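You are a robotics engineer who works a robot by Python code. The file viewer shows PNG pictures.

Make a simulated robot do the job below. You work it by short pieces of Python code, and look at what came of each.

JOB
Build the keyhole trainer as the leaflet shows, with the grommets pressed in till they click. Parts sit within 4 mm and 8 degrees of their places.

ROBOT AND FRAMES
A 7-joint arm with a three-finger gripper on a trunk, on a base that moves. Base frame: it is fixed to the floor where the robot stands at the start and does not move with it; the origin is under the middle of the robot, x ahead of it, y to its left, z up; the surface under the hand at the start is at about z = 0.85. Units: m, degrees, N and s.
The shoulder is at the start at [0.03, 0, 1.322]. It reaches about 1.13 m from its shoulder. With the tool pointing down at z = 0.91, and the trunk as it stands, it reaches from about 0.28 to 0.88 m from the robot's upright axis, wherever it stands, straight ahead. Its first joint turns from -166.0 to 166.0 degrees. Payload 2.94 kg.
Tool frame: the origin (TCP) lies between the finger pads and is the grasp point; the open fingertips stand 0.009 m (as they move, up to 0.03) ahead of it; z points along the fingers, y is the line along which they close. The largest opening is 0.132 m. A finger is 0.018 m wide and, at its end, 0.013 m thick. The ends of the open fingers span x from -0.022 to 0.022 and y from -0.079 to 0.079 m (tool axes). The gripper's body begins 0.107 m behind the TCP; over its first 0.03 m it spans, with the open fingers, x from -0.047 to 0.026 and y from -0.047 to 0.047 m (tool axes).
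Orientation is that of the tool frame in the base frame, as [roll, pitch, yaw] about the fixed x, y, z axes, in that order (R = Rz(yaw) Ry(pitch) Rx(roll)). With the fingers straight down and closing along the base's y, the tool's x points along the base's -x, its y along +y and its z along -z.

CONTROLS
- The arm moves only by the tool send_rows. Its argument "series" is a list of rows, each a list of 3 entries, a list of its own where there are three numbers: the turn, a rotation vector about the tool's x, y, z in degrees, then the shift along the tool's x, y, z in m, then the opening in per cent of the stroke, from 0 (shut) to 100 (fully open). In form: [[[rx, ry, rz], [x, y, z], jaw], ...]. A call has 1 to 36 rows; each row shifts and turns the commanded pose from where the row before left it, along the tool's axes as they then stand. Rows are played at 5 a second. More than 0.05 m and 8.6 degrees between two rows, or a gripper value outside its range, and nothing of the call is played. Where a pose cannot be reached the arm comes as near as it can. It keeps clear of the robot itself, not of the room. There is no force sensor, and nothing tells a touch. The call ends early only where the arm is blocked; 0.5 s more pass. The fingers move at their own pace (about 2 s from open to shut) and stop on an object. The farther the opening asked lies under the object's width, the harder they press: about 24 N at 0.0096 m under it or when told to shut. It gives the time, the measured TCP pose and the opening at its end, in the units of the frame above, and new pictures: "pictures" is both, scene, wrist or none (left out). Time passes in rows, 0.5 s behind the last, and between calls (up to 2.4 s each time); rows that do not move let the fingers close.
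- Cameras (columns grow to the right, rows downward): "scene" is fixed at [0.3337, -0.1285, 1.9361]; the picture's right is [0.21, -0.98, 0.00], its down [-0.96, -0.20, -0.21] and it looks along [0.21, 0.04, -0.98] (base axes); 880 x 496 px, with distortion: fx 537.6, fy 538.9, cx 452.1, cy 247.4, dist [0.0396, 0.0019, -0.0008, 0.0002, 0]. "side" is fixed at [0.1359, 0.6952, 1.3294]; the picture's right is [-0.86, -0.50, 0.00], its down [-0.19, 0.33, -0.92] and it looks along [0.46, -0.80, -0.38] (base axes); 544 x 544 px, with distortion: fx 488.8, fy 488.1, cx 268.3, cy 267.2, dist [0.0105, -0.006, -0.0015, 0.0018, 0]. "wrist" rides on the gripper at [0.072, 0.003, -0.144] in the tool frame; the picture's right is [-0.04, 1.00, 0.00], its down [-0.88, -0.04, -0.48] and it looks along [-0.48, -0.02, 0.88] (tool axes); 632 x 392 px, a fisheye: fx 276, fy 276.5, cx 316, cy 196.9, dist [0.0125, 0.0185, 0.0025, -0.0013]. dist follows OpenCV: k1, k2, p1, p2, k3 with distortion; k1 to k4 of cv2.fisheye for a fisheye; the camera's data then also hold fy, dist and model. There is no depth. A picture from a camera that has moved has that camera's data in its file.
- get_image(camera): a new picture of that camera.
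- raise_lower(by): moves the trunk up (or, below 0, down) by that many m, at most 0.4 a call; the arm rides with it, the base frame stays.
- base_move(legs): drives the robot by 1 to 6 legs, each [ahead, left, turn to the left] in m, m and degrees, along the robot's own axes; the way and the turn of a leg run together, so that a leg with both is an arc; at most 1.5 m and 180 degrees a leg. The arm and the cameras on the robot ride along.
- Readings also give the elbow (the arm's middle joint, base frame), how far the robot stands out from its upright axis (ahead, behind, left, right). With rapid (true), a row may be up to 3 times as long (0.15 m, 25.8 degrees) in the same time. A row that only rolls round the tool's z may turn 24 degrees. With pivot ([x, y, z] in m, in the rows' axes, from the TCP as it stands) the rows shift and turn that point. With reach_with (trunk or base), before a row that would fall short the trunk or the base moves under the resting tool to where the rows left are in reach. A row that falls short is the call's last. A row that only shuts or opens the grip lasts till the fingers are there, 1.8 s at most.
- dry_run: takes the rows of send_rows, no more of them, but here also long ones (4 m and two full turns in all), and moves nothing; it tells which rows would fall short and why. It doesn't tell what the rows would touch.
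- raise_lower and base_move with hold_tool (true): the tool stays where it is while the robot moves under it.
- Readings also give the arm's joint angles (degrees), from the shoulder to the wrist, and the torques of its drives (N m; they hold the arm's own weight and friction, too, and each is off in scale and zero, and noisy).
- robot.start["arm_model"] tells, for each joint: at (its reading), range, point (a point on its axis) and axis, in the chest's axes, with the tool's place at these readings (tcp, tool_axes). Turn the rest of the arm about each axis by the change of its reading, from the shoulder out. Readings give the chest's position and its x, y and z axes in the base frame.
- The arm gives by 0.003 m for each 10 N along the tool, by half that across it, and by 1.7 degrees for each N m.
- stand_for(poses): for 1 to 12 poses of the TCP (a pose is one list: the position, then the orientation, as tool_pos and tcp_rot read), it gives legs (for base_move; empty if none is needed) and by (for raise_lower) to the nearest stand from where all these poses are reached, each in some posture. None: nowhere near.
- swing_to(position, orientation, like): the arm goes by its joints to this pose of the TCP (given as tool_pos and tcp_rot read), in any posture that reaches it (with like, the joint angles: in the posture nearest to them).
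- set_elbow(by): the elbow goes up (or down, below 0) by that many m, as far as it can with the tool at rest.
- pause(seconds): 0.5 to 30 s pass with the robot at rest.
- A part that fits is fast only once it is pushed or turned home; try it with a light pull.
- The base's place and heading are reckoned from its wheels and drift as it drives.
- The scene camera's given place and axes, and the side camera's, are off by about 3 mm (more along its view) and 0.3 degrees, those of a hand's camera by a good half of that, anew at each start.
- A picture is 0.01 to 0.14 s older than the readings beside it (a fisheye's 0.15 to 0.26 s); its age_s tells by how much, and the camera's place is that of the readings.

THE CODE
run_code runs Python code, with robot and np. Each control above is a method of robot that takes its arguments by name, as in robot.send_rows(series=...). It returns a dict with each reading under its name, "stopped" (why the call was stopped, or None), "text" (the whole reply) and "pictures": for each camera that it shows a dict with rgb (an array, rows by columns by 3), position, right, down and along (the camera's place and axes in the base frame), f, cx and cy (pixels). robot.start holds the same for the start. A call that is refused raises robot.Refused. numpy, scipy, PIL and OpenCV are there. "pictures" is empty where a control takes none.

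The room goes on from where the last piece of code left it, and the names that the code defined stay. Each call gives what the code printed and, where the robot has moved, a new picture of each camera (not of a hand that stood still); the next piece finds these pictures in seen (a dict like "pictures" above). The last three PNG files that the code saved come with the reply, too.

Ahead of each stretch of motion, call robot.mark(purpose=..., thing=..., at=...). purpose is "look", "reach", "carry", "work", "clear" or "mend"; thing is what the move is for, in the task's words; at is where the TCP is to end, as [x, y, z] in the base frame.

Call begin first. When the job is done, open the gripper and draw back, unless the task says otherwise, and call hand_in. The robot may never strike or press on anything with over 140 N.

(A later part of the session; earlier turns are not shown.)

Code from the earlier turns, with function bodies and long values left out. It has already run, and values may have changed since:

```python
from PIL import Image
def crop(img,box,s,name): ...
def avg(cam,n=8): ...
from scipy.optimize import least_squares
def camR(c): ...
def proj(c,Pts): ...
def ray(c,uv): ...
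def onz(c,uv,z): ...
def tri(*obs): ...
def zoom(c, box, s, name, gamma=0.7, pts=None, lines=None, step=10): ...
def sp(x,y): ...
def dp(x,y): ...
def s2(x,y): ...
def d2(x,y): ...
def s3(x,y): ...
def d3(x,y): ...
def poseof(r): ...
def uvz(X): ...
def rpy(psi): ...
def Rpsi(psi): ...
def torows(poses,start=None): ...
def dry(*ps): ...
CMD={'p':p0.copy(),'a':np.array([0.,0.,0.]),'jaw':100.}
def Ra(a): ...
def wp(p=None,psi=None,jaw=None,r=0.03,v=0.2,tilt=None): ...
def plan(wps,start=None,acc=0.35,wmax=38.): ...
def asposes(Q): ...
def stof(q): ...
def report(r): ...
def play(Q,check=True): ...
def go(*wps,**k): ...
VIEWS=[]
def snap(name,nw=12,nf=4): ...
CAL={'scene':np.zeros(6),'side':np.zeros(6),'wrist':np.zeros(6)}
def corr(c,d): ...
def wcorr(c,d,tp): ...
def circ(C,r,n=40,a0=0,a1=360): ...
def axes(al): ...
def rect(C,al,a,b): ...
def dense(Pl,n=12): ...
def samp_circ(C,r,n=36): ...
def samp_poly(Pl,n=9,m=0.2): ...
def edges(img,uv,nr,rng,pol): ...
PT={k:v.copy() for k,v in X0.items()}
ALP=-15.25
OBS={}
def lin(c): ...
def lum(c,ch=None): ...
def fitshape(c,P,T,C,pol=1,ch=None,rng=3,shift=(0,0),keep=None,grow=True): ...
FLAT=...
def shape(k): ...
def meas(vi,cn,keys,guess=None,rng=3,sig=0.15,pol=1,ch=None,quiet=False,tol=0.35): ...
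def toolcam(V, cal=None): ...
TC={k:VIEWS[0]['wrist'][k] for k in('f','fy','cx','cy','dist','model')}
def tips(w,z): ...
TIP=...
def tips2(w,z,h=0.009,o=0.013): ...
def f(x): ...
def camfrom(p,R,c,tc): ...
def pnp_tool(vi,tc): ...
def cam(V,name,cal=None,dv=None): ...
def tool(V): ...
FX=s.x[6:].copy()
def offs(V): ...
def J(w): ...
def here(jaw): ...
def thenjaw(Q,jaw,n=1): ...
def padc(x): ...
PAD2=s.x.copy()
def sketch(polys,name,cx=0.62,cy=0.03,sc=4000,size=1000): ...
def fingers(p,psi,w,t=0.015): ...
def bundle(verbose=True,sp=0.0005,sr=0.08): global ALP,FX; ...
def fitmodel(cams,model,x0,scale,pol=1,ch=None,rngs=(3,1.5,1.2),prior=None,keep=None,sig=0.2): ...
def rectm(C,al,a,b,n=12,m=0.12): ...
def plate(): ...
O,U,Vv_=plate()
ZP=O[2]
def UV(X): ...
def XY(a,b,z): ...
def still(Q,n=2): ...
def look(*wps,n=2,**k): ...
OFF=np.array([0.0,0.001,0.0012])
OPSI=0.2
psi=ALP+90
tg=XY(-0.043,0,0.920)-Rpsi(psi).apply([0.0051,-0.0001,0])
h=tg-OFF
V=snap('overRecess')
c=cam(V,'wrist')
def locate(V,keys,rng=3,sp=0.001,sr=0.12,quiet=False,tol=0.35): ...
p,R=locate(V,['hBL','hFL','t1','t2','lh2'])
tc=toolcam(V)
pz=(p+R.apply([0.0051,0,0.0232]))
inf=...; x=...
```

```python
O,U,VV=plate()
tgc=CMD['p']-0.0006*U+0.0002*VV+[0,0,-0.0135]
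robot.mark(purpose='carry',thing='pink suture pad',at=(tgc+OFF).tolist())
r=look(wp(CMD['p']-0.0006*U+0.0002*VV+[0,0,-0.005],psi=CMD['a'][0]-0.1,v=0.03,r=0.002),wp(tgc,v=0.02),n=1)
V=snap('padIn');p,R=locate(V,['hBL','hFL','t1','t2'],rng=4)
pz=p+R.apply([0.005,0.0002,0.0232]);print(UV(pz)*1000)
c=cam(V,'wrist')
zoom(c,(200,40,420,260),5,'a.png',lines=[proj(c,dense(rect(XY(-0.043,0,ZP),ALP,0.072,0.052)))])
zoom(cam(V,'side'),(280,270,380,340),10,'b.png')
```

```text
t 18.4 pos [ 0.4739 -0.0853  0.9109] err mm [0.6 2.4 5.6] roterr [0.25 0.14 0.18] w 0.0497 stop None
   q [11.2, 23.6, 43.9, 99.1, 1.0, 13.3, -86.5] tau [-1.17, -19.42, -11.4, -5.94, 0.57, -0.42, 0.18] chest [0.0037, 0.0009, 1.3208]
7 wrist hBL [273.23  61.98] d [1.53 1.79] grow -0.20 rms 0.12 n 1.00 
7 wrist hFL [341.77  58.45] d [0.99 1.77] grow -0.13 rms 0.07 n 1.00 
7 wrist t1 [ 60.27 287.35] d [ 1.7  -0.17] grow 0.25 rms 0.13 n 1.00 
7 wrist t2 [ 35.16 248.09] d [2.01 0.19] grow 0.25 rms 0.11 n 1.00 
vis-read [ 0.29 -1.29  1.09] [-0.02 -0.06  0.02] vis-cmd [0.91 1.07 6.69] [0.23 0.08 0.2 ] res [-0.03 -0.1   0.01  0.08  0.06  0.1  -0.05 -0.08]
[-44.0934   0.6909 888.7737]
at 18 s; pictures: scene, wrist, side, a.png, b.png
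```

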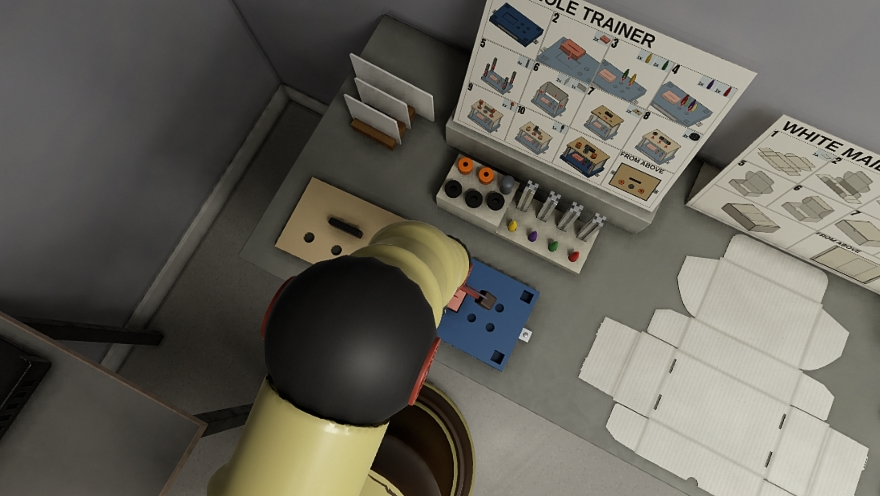

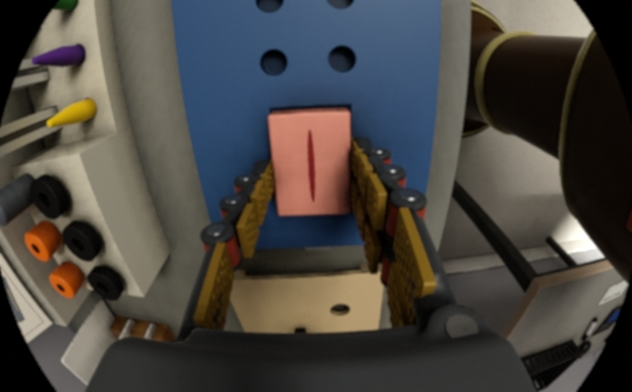

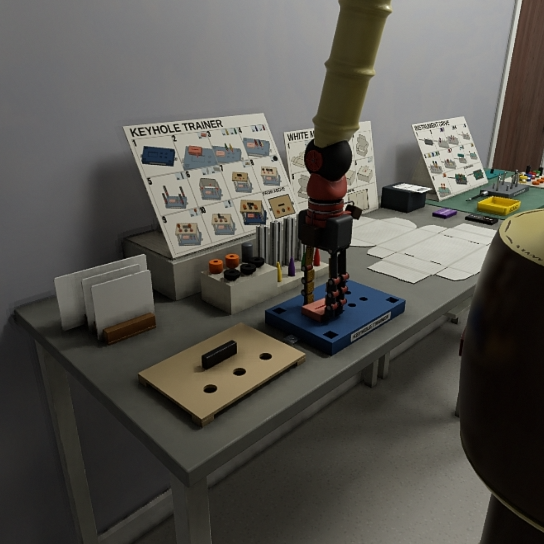

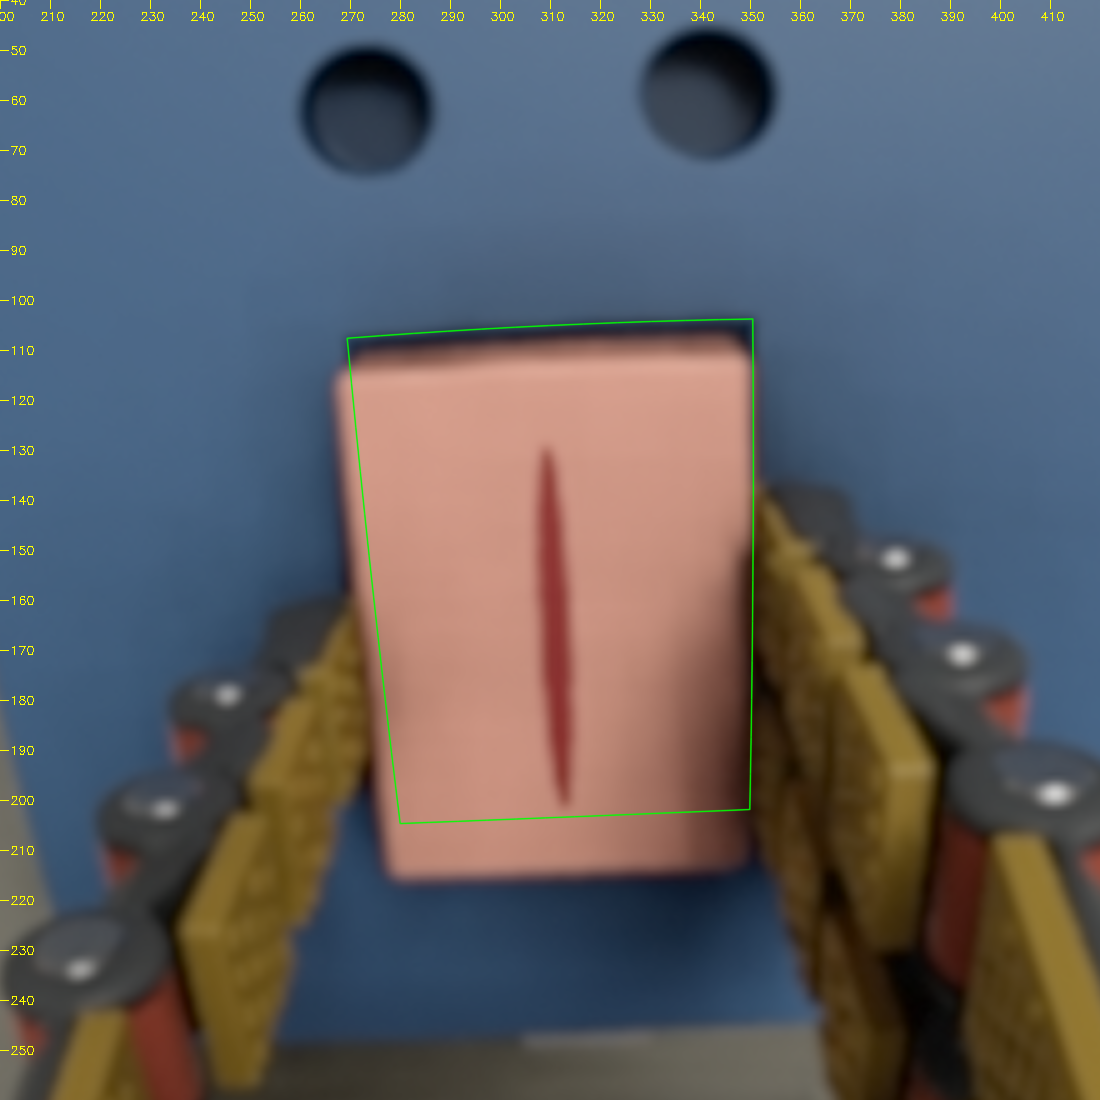

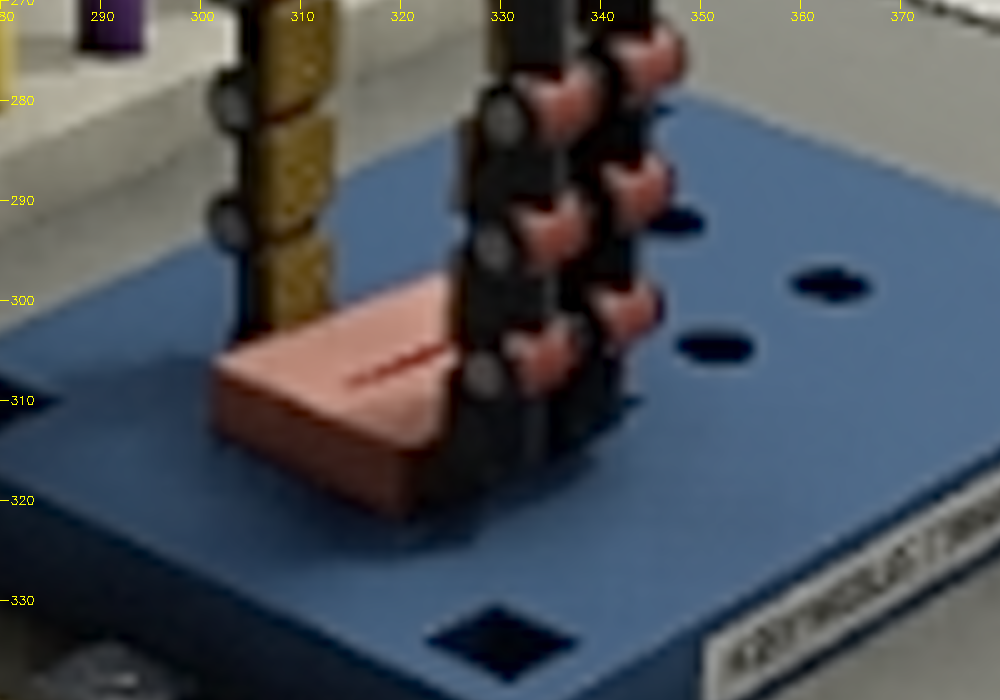

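```python
robot.mark(purpose='mend',thing='pink suture pad',at=(CMD['p']+OFF).tolist())
p=CMD['p'].copy()
r=look(wp(p+[0,0,0.0045],v=0.03,r=0.001),wp(p+0.0008*U-0.0003*VV+[0,0,0.0052],v=0.02),n=1)
V=snap('padEase');p,R=locate(V,['hBL','hFL','t1','t2'],rng=4)
pz=p+R.apply([0.005,0.0002,0.0232]);print(UV(pz)*1000)
x,inf=fitmodel([cam(V,'wrist')],lambda x,j:rectm([x[0],x[1],pz[2]],x[2],x[3],x[4]),np.r_[pz[:2],ALP,0.069,0.0485],[.001,.001,1,.001,.001],pol=-1)
print(x,inf['rms'],UV(np.r_[x[:2],pz[2]])*1000,ALP,R.inv().apply(np.r_[x[:2],pz[2]]-p))
c=cam(V,'wrist')
zoom(c,(250,90,370,230),8,'a.png',lines=[proj(c,dense(rect(XY(-0.043,0,ZP),ALP,0.072,0.052))),proj(c,dense(rect(pz-[0,0,0.0135],ALP,0.070,0.050)))])
```

```text
t 19.3 pos [ 0.4729 -0.0865  0.9119] err mm [0.1 1.8 1.4] roterr [-0.07  0.12  0.28] w 0.0497 stop None
   q [11.1, 23.2, 44.0, 99.5, -0.4, 13.2, -85.1] tau [-1.0, -24.41, -14.17, -5.65, 0.2, 0.51, 0.38] chest [0.0055, 0.0011, 1.3206]
8 wrist hBL [272.72  63.25] d [1.22 0.55] grow -0.05 rms 0.11 n 1.00 
8 wrist hFL [341.24  59.65] d [1.32 0.34] grow -0.02 rms 0.11 n 1.00 
8 wrist t1 [ 59.34 288.6 ] d [0.17 1.26] grow 0.21 rms 0.11 n 1.00 
8 wrist t2 [ 34.28 249.1 ] d [0.12 1.31] grow 0.30 rms 0.12 n 1.00 
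vis-read [ 0.78 -0.52 -0.67] [-0.02  0.09 -0.05] vis-cmd [0.91 1.33 0.73] [-0.09  0.21  0.23] res [-0.09 -0.11  0.05  0.12  0.09  0.03 -0.04 -0.06]
[-43.4023   0.3106 888.0389]
[  0.4722  -0.0917 -15.8314   0.0708   0.0484] 0.24941745505937082 [-43.5373   0.3848 888.0389] -15.482366979992475 [0.0049 0.0001 0.0232]
at 19 s; pictures: scene, wrist, side, a.png
```

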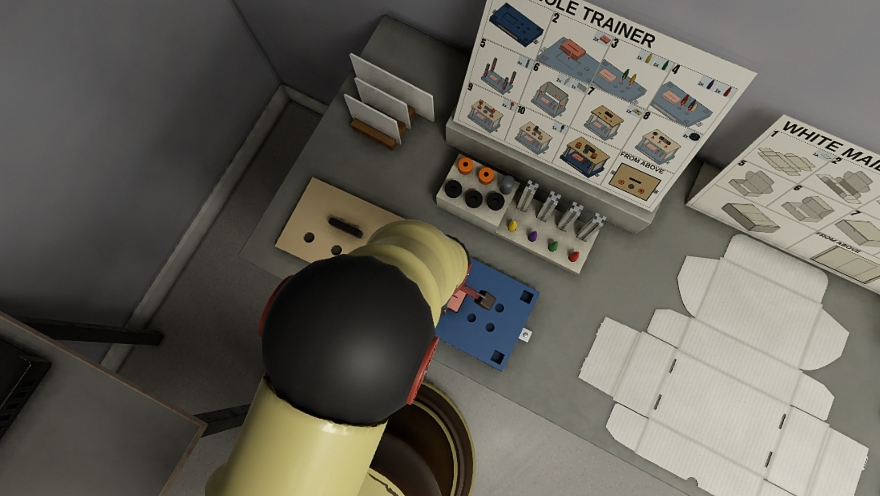

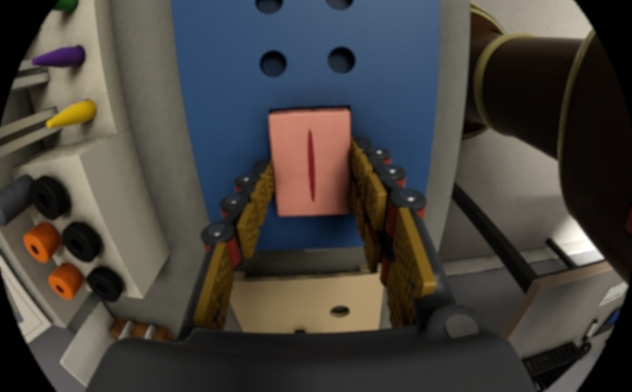

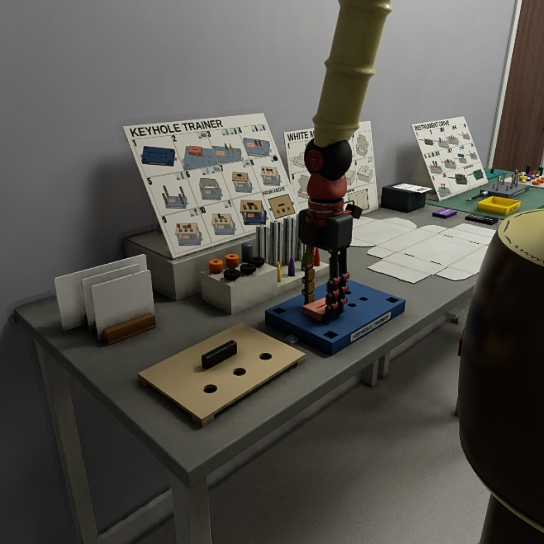

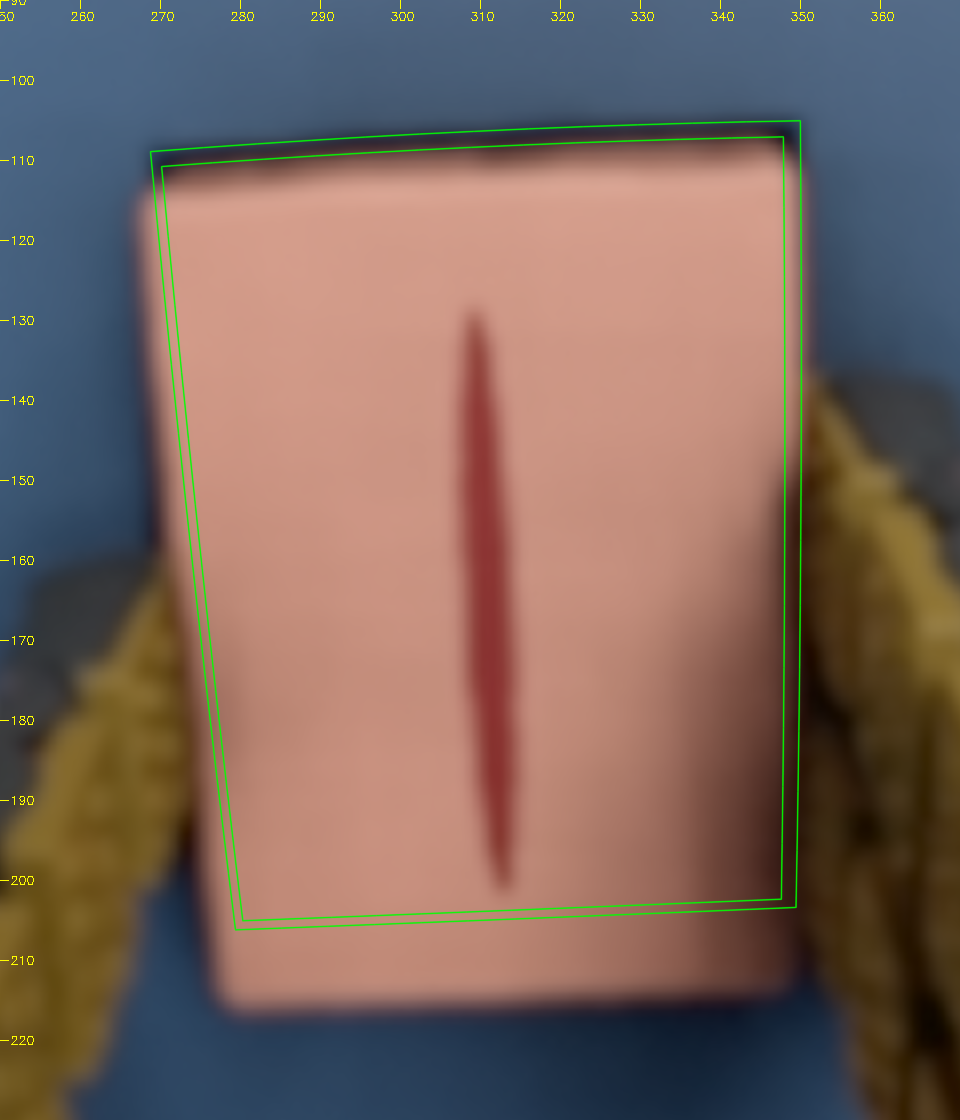

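```python
p=CMD['p'].copy();d=0.0007*U-0.0004*VV
robot.mark(purpose='carry',thing='pink suture pad',at=(p+d+[0,0,-0.005]+OFF).tolist())
r=look(wp(p+d+[0,0,-0.0005],v=0.01,r=0.0003),wp(p+d+[0,0,-0.0055],v=0.015),n=1)
V=snap('padIn2');p,R=locate(V,['hBL','hFL','t1','t2'],rng=4)
pz=p+R.apply([0.005,0.0002,0.0232]);print(UV(pz)*1000)
c=cam(V,'wrist')
zoom(c,(250,90,370,230),8,'a.png',lines=[proj(c,dense(rect(XY(-0.043,0,ZP),ALP,0.072,0.052))),proj(c,dense(rect(pz,ALP,0.070,0.050)))])
zoom(cam(V,'side'),(280,270,380,340),10,'b.png')
```

```text
t 20.1 pos [ 0.4729 -0.0871  0.9098] err mm [0.7 1.8 4.8] roterr [-0.43  0.33  0.28] w 0.0497 stop None
   q [11.0, 23.6, 44.1, 99.1, -2.0, 13.1, -83.3] tau [-0.9, -21.09, -11.7, -5.07, 0.21, 0.29, 0.34] chest [0.0047, 0.0004, 1.3215]
9 wrist hBL [271.9   64.61] d [0.54 0.57] grow -0.25 rms 0.10 n 1.00 
9 wrist hFL [340.42  61.  ] d [0.08 0.36] grow -0.14 rms 0.11 n 1.00 
9 wrist t1 [ 58.79 289.63] d [ 1.14 -0.32] grow 0.25 rms 0.11 n 1.00 
9 wrist t2 [ 33.8  250.06] d [ 1.36 -0.06] grow 0.26 rms 0.13 n 1.00 
vis-read [ 0.13 -0.36  0.95] [ 0.   -0.02 -0.07] vis-cmd [0.83 1.45 5.75] [-0.43  0.3   0.21] res [-0.04 -0.08  0.03  0.08  0.05  0.06 -0.05 -0.07]
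[-42.6576  -0.2022 887.5979]
at 20 s; pictures: scene, wrist, side, a.png, b.png
```

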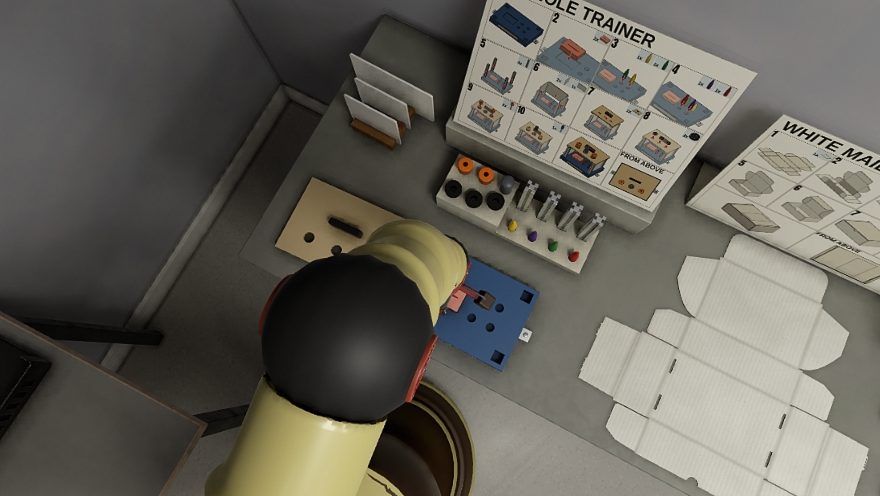

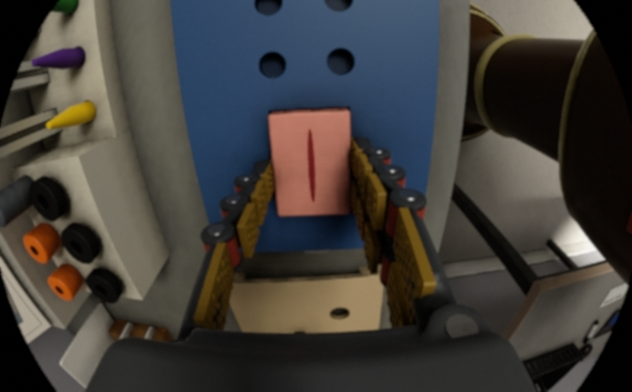

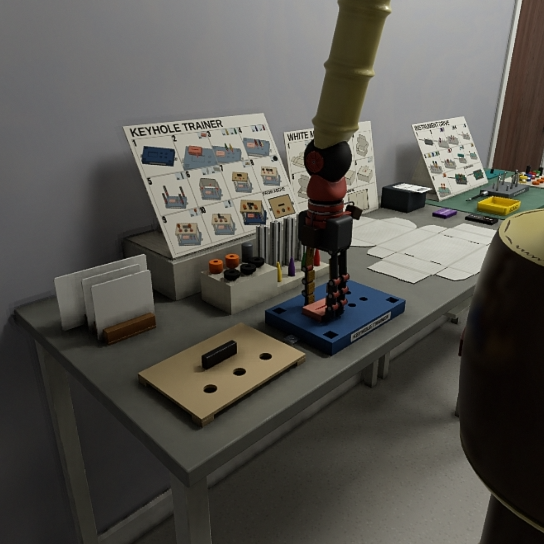

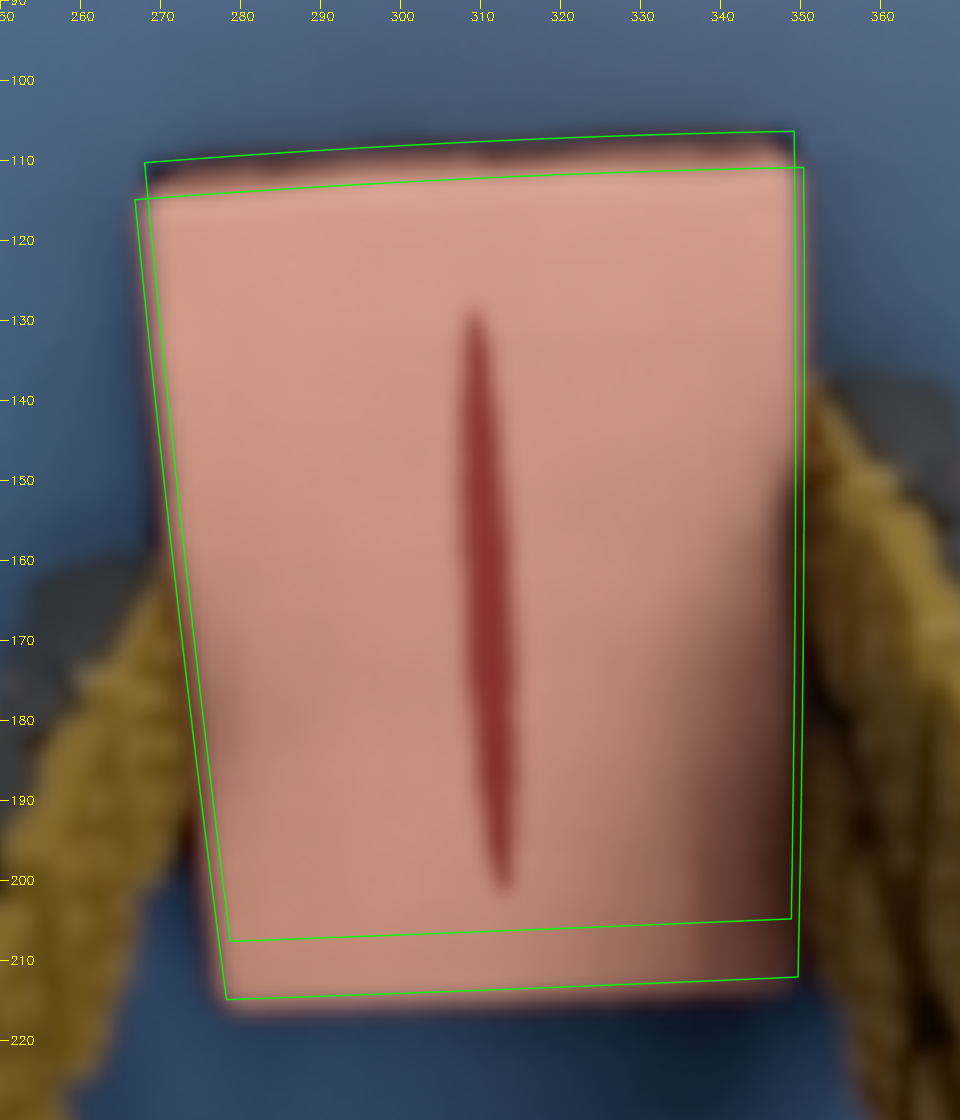

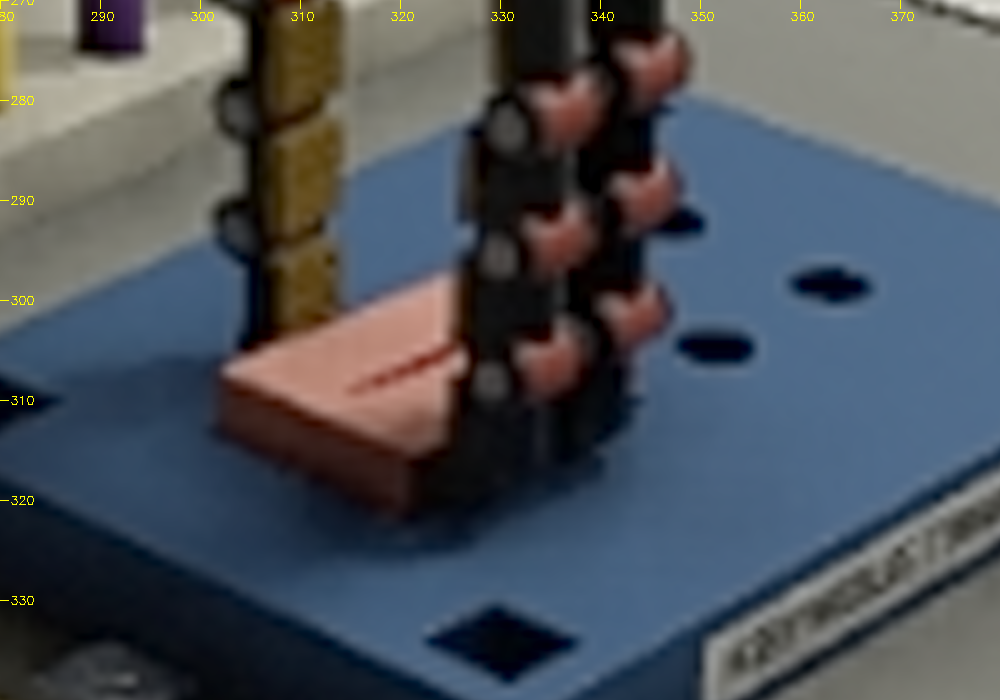

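```python
def box_lines(c,C,al,a,b,h):
    T=rect(C,al,a,b);B=T-[0,0,h]
    return [proj(c,dense(T)),proj(c,dense(B))]
ims=[]
for vi in (6,7,8,9):
    c=cam(VIEWS[vi],'side')
    ims.append(zoom(c,(296,296,336,326),18,None,gamma=0.55,step=5,pts=np.vstack([proj(c,rect(XY(-0.043,0,ZP),ALP,0.072,0.052))])))
Image.fromarray(np.vstack([np.hstack(ims[:2]),np.hstack(ims[2:])])).save('a.png')
c=cam(VIEWS[0],'side')
zoom(c,(296,296,350,326),20,'b.png',gamma=0.55,step=5,pts=np.vstack([proj(c,rect(XY(-0.043,0,ZP),ALP,0.072,0.052)),proj(c,rect(XY(-0.043,0,ZP-0.004),ALP,0.072,0.052))]))
for vi in (5,6,7,8,9):
    L=lum(VIEWS[vi]['wrist'],[1,-0.6,0]);L=L/L[150,290]
    print(vi,'near',np.round(L[102:118,295],2));print('   far',np.round(L[210:221,295],2))
    G=lum(VIEWS[vi]['wrist'],[0,1,0]);G=G/G[150,290];d=np.clip(G[120:210,295:296]-G[120:210,306:318].min(1,keepdims=True),0,9)[:,0];d/=d.max()
    idx=np.where(d>0.5)[0];a,b=idx[0],idx[-1]
    print('   slit',120+a-(d[a]-0.5)/(d[a]-d[a-1]),120+b+(d[b]-0.5)/(d[b]-d[b+1]))
```

```text
5 near [0.11 0.1  0.1  0.09 0.09 0.1  0.14 0.21 0.33 0.43 0.55 0.76 1.03 1.24 1.29 1.22]
   far [1.01 0.99 0.9  0.67 0.36 0.15 0.07 0.05 0.05 0.06 0.06]
   slit 130.45042169094086 200.18097241222858
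6 near [-0.02 -0.02 -0.02 -0.01 -0.01  0.    0.04  0.18  0.41  0.61  0.75  0.91  1.11  1.24  1.25  1.21]
   far [ 0.93  0.92  0.85  0.63  0.33  0.11  0.02 -0.   -0.01 -0.01 -0.01]
   slit 130.45388960838318 200.30256828665733
7 near [-0.02 -0.02 -0.01 -0.01 -0.    0.    0.02  0.08  0.2   0.34  0.52  0.77  1.02  1.14  1.15  1.13]
   far [ 0.87  0.87  0.85  0.75  0.53  0.25  0.07  0.01 -0.01 -0.01 -0.01]
   slit 129.5934061408043 200.84015065431595
8 near [-0.02 -0.02 -0.01 -0.01 -0.01  0.    0.01  0.08  0.24  0.45  0.72  0.99  1.15  1.18  1.14  1.11]
   far [ 0.85  0.85  0.84  0.77  0.6   0.33  0.12  0.02 -0.   -0.01 -0.01]
   slit 129.04783076047897 200.90463531017303
9 near [-0.02 -0.01 -0.01 -0.01 -0.01 -0.    0.02  0.07  0.21  0.42  0.7   0.98  1.15  1.18  1.14  1.12]
   far [ 0.88  0.87  0.86  0.79  0.61  0.34  0.12  0.03 -0.   -0.01 -0.01]
   slit 129.08345013856888 200.88497310876846
at 20 s; pictures: a.png, b.png
```

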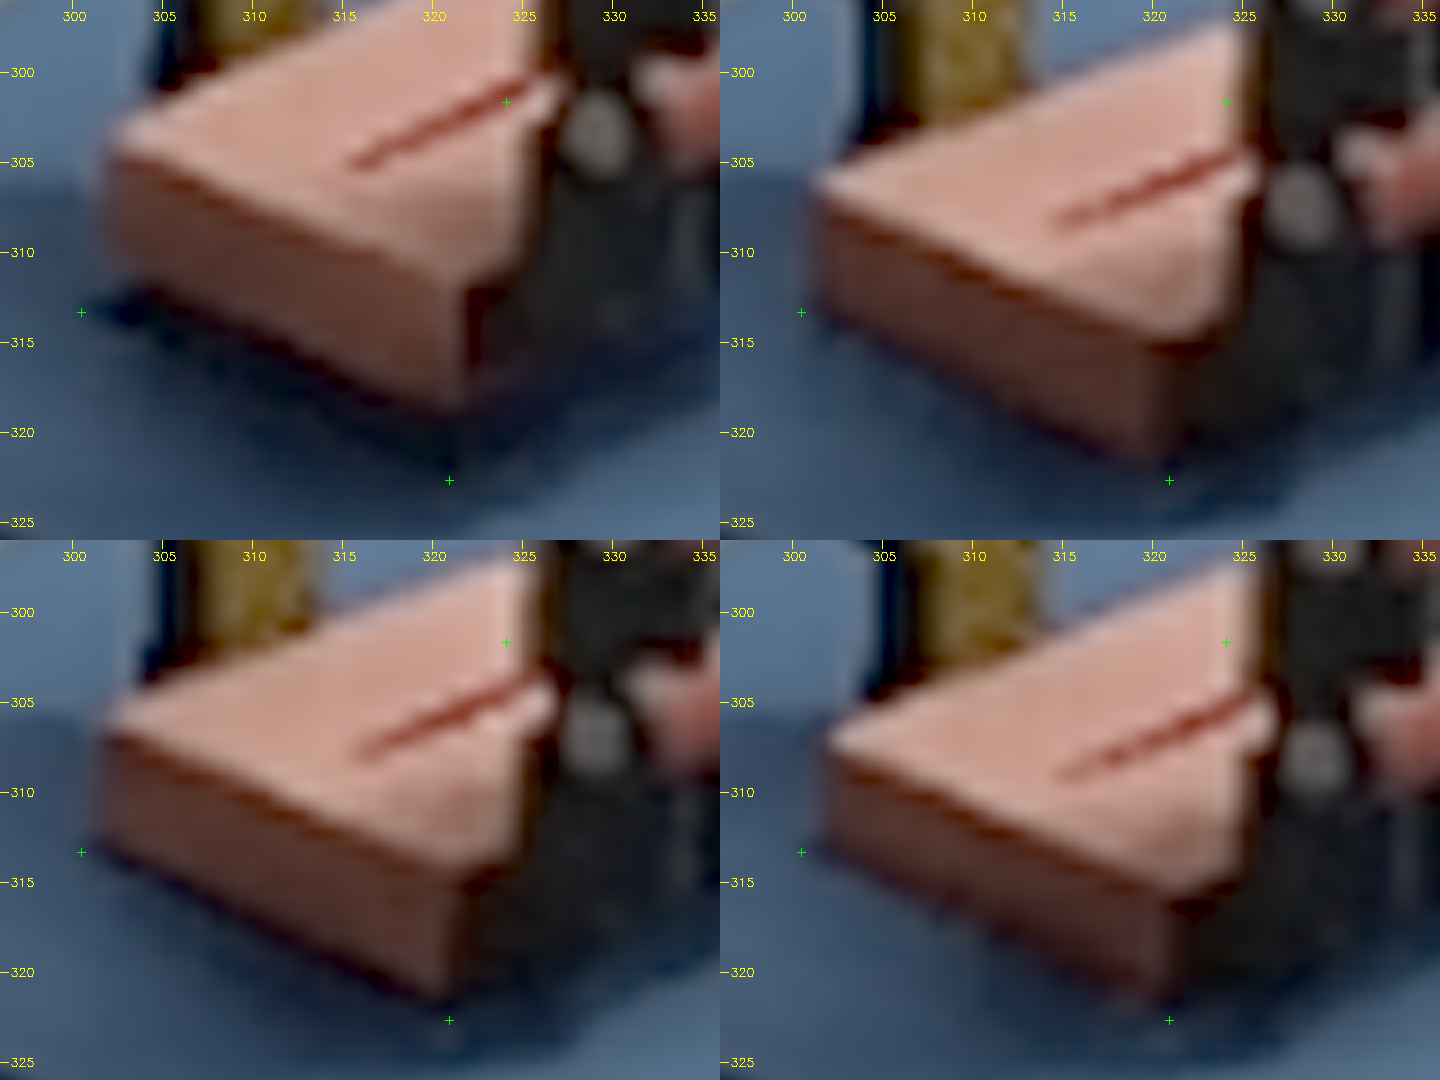

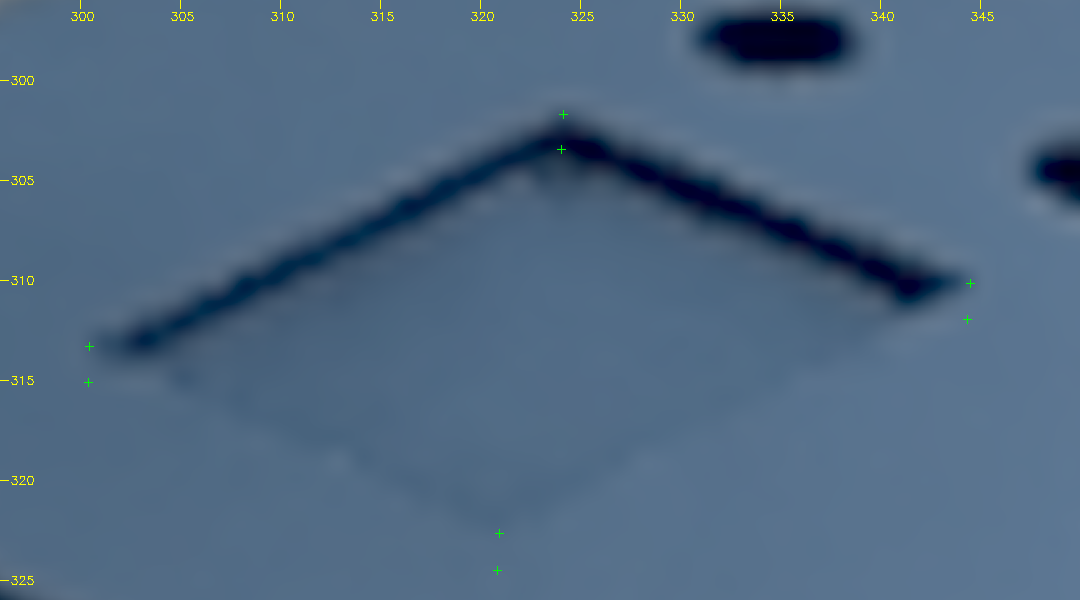

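```python
p=CMD['p'].copy()
robot.mark(purpose='clear',thing='pink suture pad',at=(p+[0,0,0.03]+OFF).tolist())
Q=plan([wp(p+[0,0,0.003],v=0.03)])
Q=thenjaw(Q,J(0.062),1)
Q2=plan([wp(p+[0,0,0.03],v=0.1)],start=stof(Q[-1]))
r=play(still(np.vstack([Q,Q2]),1))
V=snap('padFree');p,R=locate(V,['hBL','hFL','t1','t2'],rng=4)
c=cam(V,'wrist');cs=cam(V,'side');lin(cs)
x,inf=fitmodel([c],lambda x,j:rectm(XY(x[0],x[1],x[2]),x[3],0.0691,0.0486),np.r_[-0.043,0,0.885,ALP],[.001,.001,.001,1],pol=-1)
print(x,inf['rms'],inf['sd'])
zoom(c,(250,80,370,220),8,'a.png',lines=[proj(c,dense(rect(XY(-0.043,0,ZP),ALP,0.072,0.052))),proj(c,dense(rect(XY(-0.043,0,0.885),ALP,0.070,0.050)))])
zoom(cs,(296,286,350,326),20,'b.png',gamma=0.55,step=5,pts=np.vstack([proj(cs,rect(XY(-0.043,0,ZP),ALP,0.072,0.052)),proj(cs,rect(XY(-0.043,0,0.885),ALP,0.070,0.050))]))
```

```text
t 22.2 pos [ 0.4726 -0.0875  0.9371] err mm [0.4 1.4 2.1] roterr [0.03 0.1  0.18] w 0.0624 stop None
   q [11.2, 20.3, 43.0, 101.3, -0.1, 15.3, -85.5] tau [-0.82, -23.37, -14.63, -5.82, 0.24, 0.52, 0.36] chest [0.0062, -0.0003, 1.3216]
10 wrist hBL [276.05  64.39] d [-0.63  0.95] grow -0.02 rms 0.07 n 1.00 
10 wrist hFL [336.05  61.25] d [-0.57  0.81] grow -0.02 rms 0.09 n 1.00 
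10 wrist t1 [ 74.21 271.49] d [-0.77  0.91] grow 0.18 rms 0.11 n 1.00 
10 wrist t2 [ 52.49 233.26] d [-0.75  1.01] grow 0.24 rms 0.11 n 1.00 
vis-read [-0.56 -0.41 -0.73] [-0.03  0.07  0.04] vis-cmd [-0.16  1.    1.37] [-0.    0.16  0.22] res [-0.06 -0.07  0.03  0.06  0.07  0.03 -0.02 -0.04]
[ -0.0425  -0.0001   0.8856 -15.4982] 0.1493383965301256 [0.0001 0.     0.0002 0.1213]
at 22 s; pictures: scene, wrist, side, a.png, b.png
```

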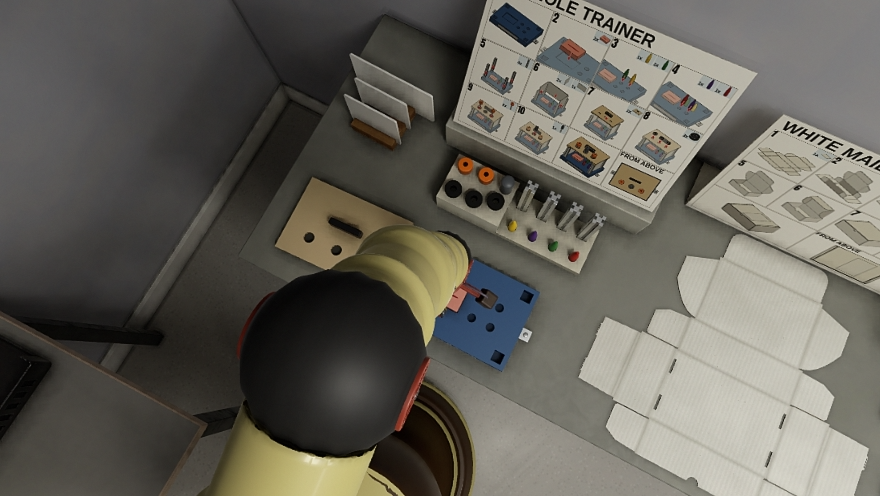

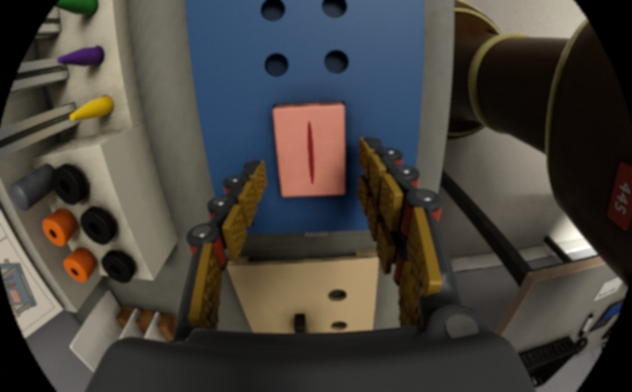

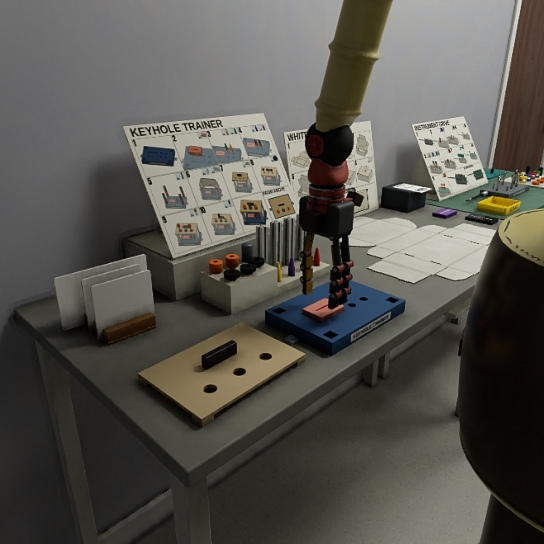

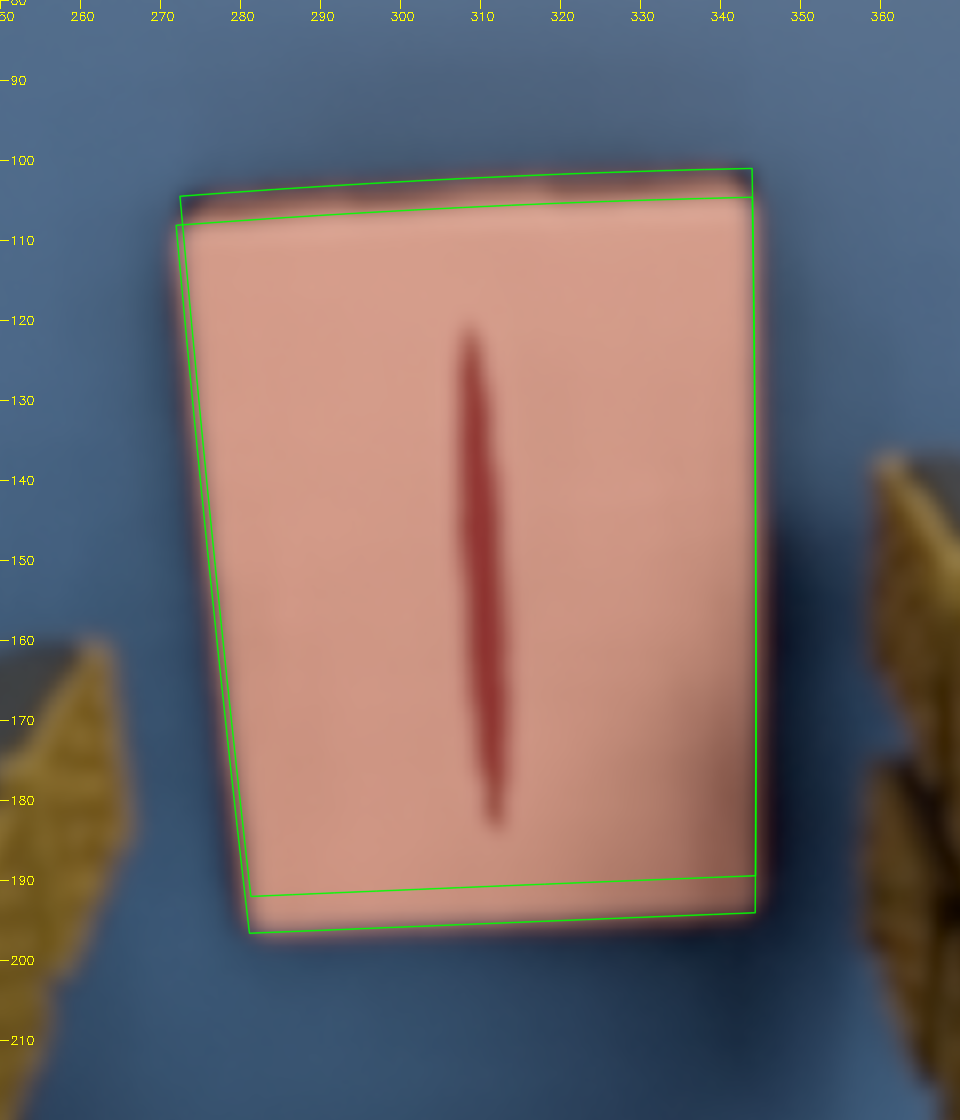

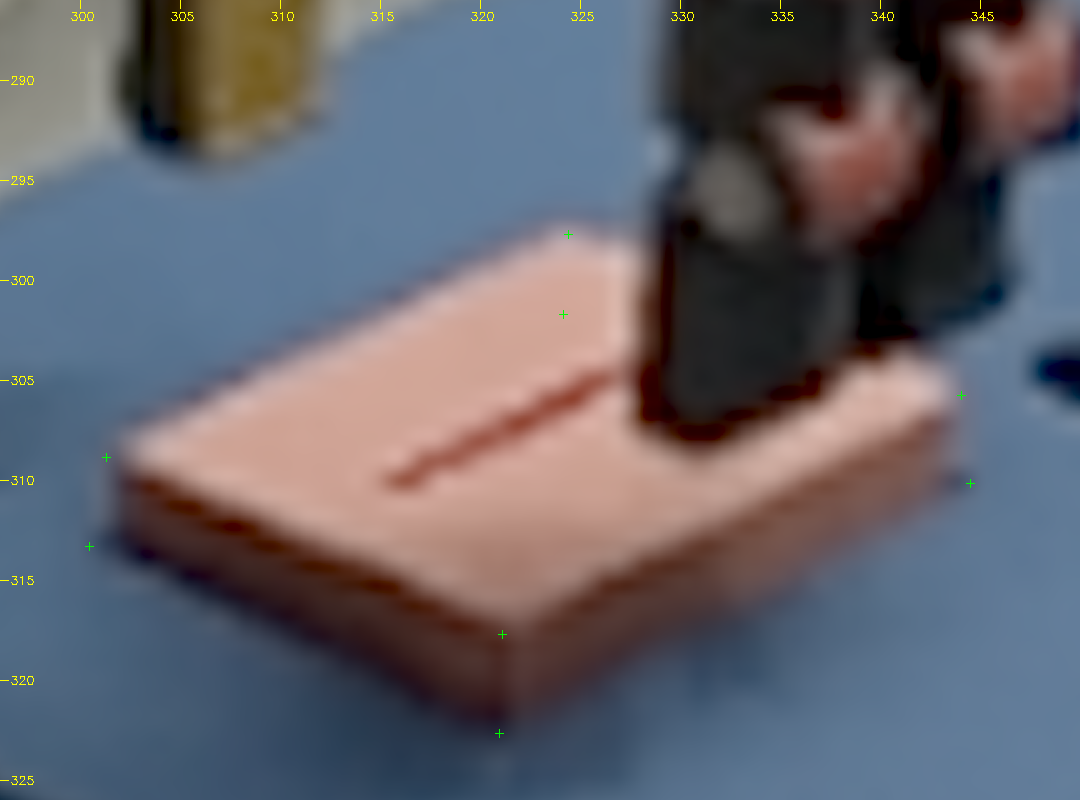

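```python
for vi in (6,10): VIEWS[vi]['loose']=2
for vi in (7,8,9):
    for k in [k for k in OBS if k[0]==vi]: del OBS[k]
bundle()
O,U,VV=plate();ZP=O[2]
for k in('Ytip','Ptip','Gtip','Rtip','trayFR','boxFR','boxFL','boxBL','p1','p2','p3','p4','g1','g2','g3','t1','t2','scope'): print(k,np.round(UV(PT[k])*1000,1))
zoom(cam(VIEWS[10],'wrist'),(0,0,170,170),7,'a.png')
zoom(cam(VIEWS[0],'side'),(268,238,332,292),18,'b.png',step=5)
zoom(cam(VIEWS[1],'wrist'),(190,180,330,330),8,'c.png')
```

```text
cost 41.294173429490755 FX [ 8.76   15.0653 28.4377  9.0343 13.0481  1.0612]
scene [ 0.7  -2.94  8.77] [0.11 0.17 0.13] sd [2.23 2.51 1.42]
side [-0.16  1.91 -3.53] [-0.15 -0.01  0.07] sd [1.36 1.64 1.24]
wrist [ 2.47 -2.02  3.44] [-0.15  0.18 -0.01] sd [0.31 0.42 1.01]
 view 0 start vis-read [0.3 0.3 0.3] [ 0.06 -0.03 -0.  ] vis-cmd [0.3 0.3 0.3] [ 0.06  0.07 -0.  ] givencam-read [-0.4  0.5 -0.2]
 view 1 overbase vis-read [-0.4 -0.2 -0.2] [-0.11  0.03  0.02] vis-cmd [0.1 1.2 0.5] [-0.11  0.03  0.32] givencam-read [-1.4 -0.9 -0.3]
 view 2 overpad vis-read [-0.1  0.2 -0.6] [-0.05 -0.14  0.03] vis-cmd [0.3 1.1 1.5] [-0.07  0.    0.23] givencam-read [-2.9  0.9 -0.2]
 view 3 gripPad vis-read [-0.3  0.3  0.2] [ 0.01  0.02 -0.01] vis-cmd [-0.2  1.   1. ] [ 0.03  0.51 -0.11] givencam-read [-3.2  0.5  0.6]
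 view 4 overpad2 vis-read [-0.6  1.   3.6] [-0.15  0.11 -0.05] vis-cmd [-0.7  1.4  4.1] [-0.08  0.18  0.15] givencam-read [-1.4  1.6  1.7]
 view 5 gripPad2 vis-read [ 0.1 -0.3 -0.5] [-0.   -0.02 -0.03] vis-cmd [-0.5  1.4  1.6] [-0.01  0.12  0.17] givencam-read [-2.5 -1.  -0.6]
 view 6 overRecess vis-read [ 0.5 -1.6  0.7] [-0.02 -0.03  0.01] vis-cmd [0.  0.6 1.4] [-0.19  0.12  0.09] givencam-read [-1.7 -1.5  0.2]
 view 10 padFree vis-read [-0.6 -0.1 -0.7] [-0.02  0.05  0.04] vis-cmd [-0.2  1.4  1.4] [0.01 0.15 0.22] givencam-read [-0.2  0.9 -0.8]
 rms px [(0, 'sc', 0.06), (0, 'si', 0.06), (1, 'wr', 0.04), (0, 'wr', 0.07), (2, 'wr', 0.04), (3, 'wr', 0.04), (4, 'wr', 0.02), (5, 'wr', 0.02), (6, 'wr', 0.02), (10, 'wr', 0.02)]
ALP -15.497137685780059 span 0.2000310411358358 0.13004231237702746
sBL [ 0.5495 -0.0543  0.8753] sd mm [0.48 0.46 1.1 ]
sFR [ 0.3707 -0.2124  0.8753] sd mm [0.52 0.46 1.1 ]
t1 [ 0.7175 -0.0782  0.9379] sd mm [0.52 0.48 1.09]
Ytip [ 13.5 180.3 913.1]
Ptip [ 58.1 180.4 913.1]
Gtip [102.9 180.6 913.1]
Rtip [147.4 180.2 913.1]
trayFR [173.4 157.2 866.6]
boxFR [-11.6 157.3 911.6]
boxFL [-147.3  155.6  915. ]
boxBL [-146.6  256.3  913.3]
p1 [ 13.4 232.3 986.9]
p2 [ 58.2 231.9 986.9]
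p3 [102.6 231.9 986.9]
p4 [147.8 231.9 986.9]
g1 [-121.5  181.4  930. ]
g2 [-77.1 181.  930. ]
g3 [-37.3 196.  930. ]
t1 [-122.   233.3  937.9]
t2 [-76.9 233.3 938. ]
scope [-31.5 234.2 953.7]
at 22 s; pictures: a.png, b.png, c.png
```

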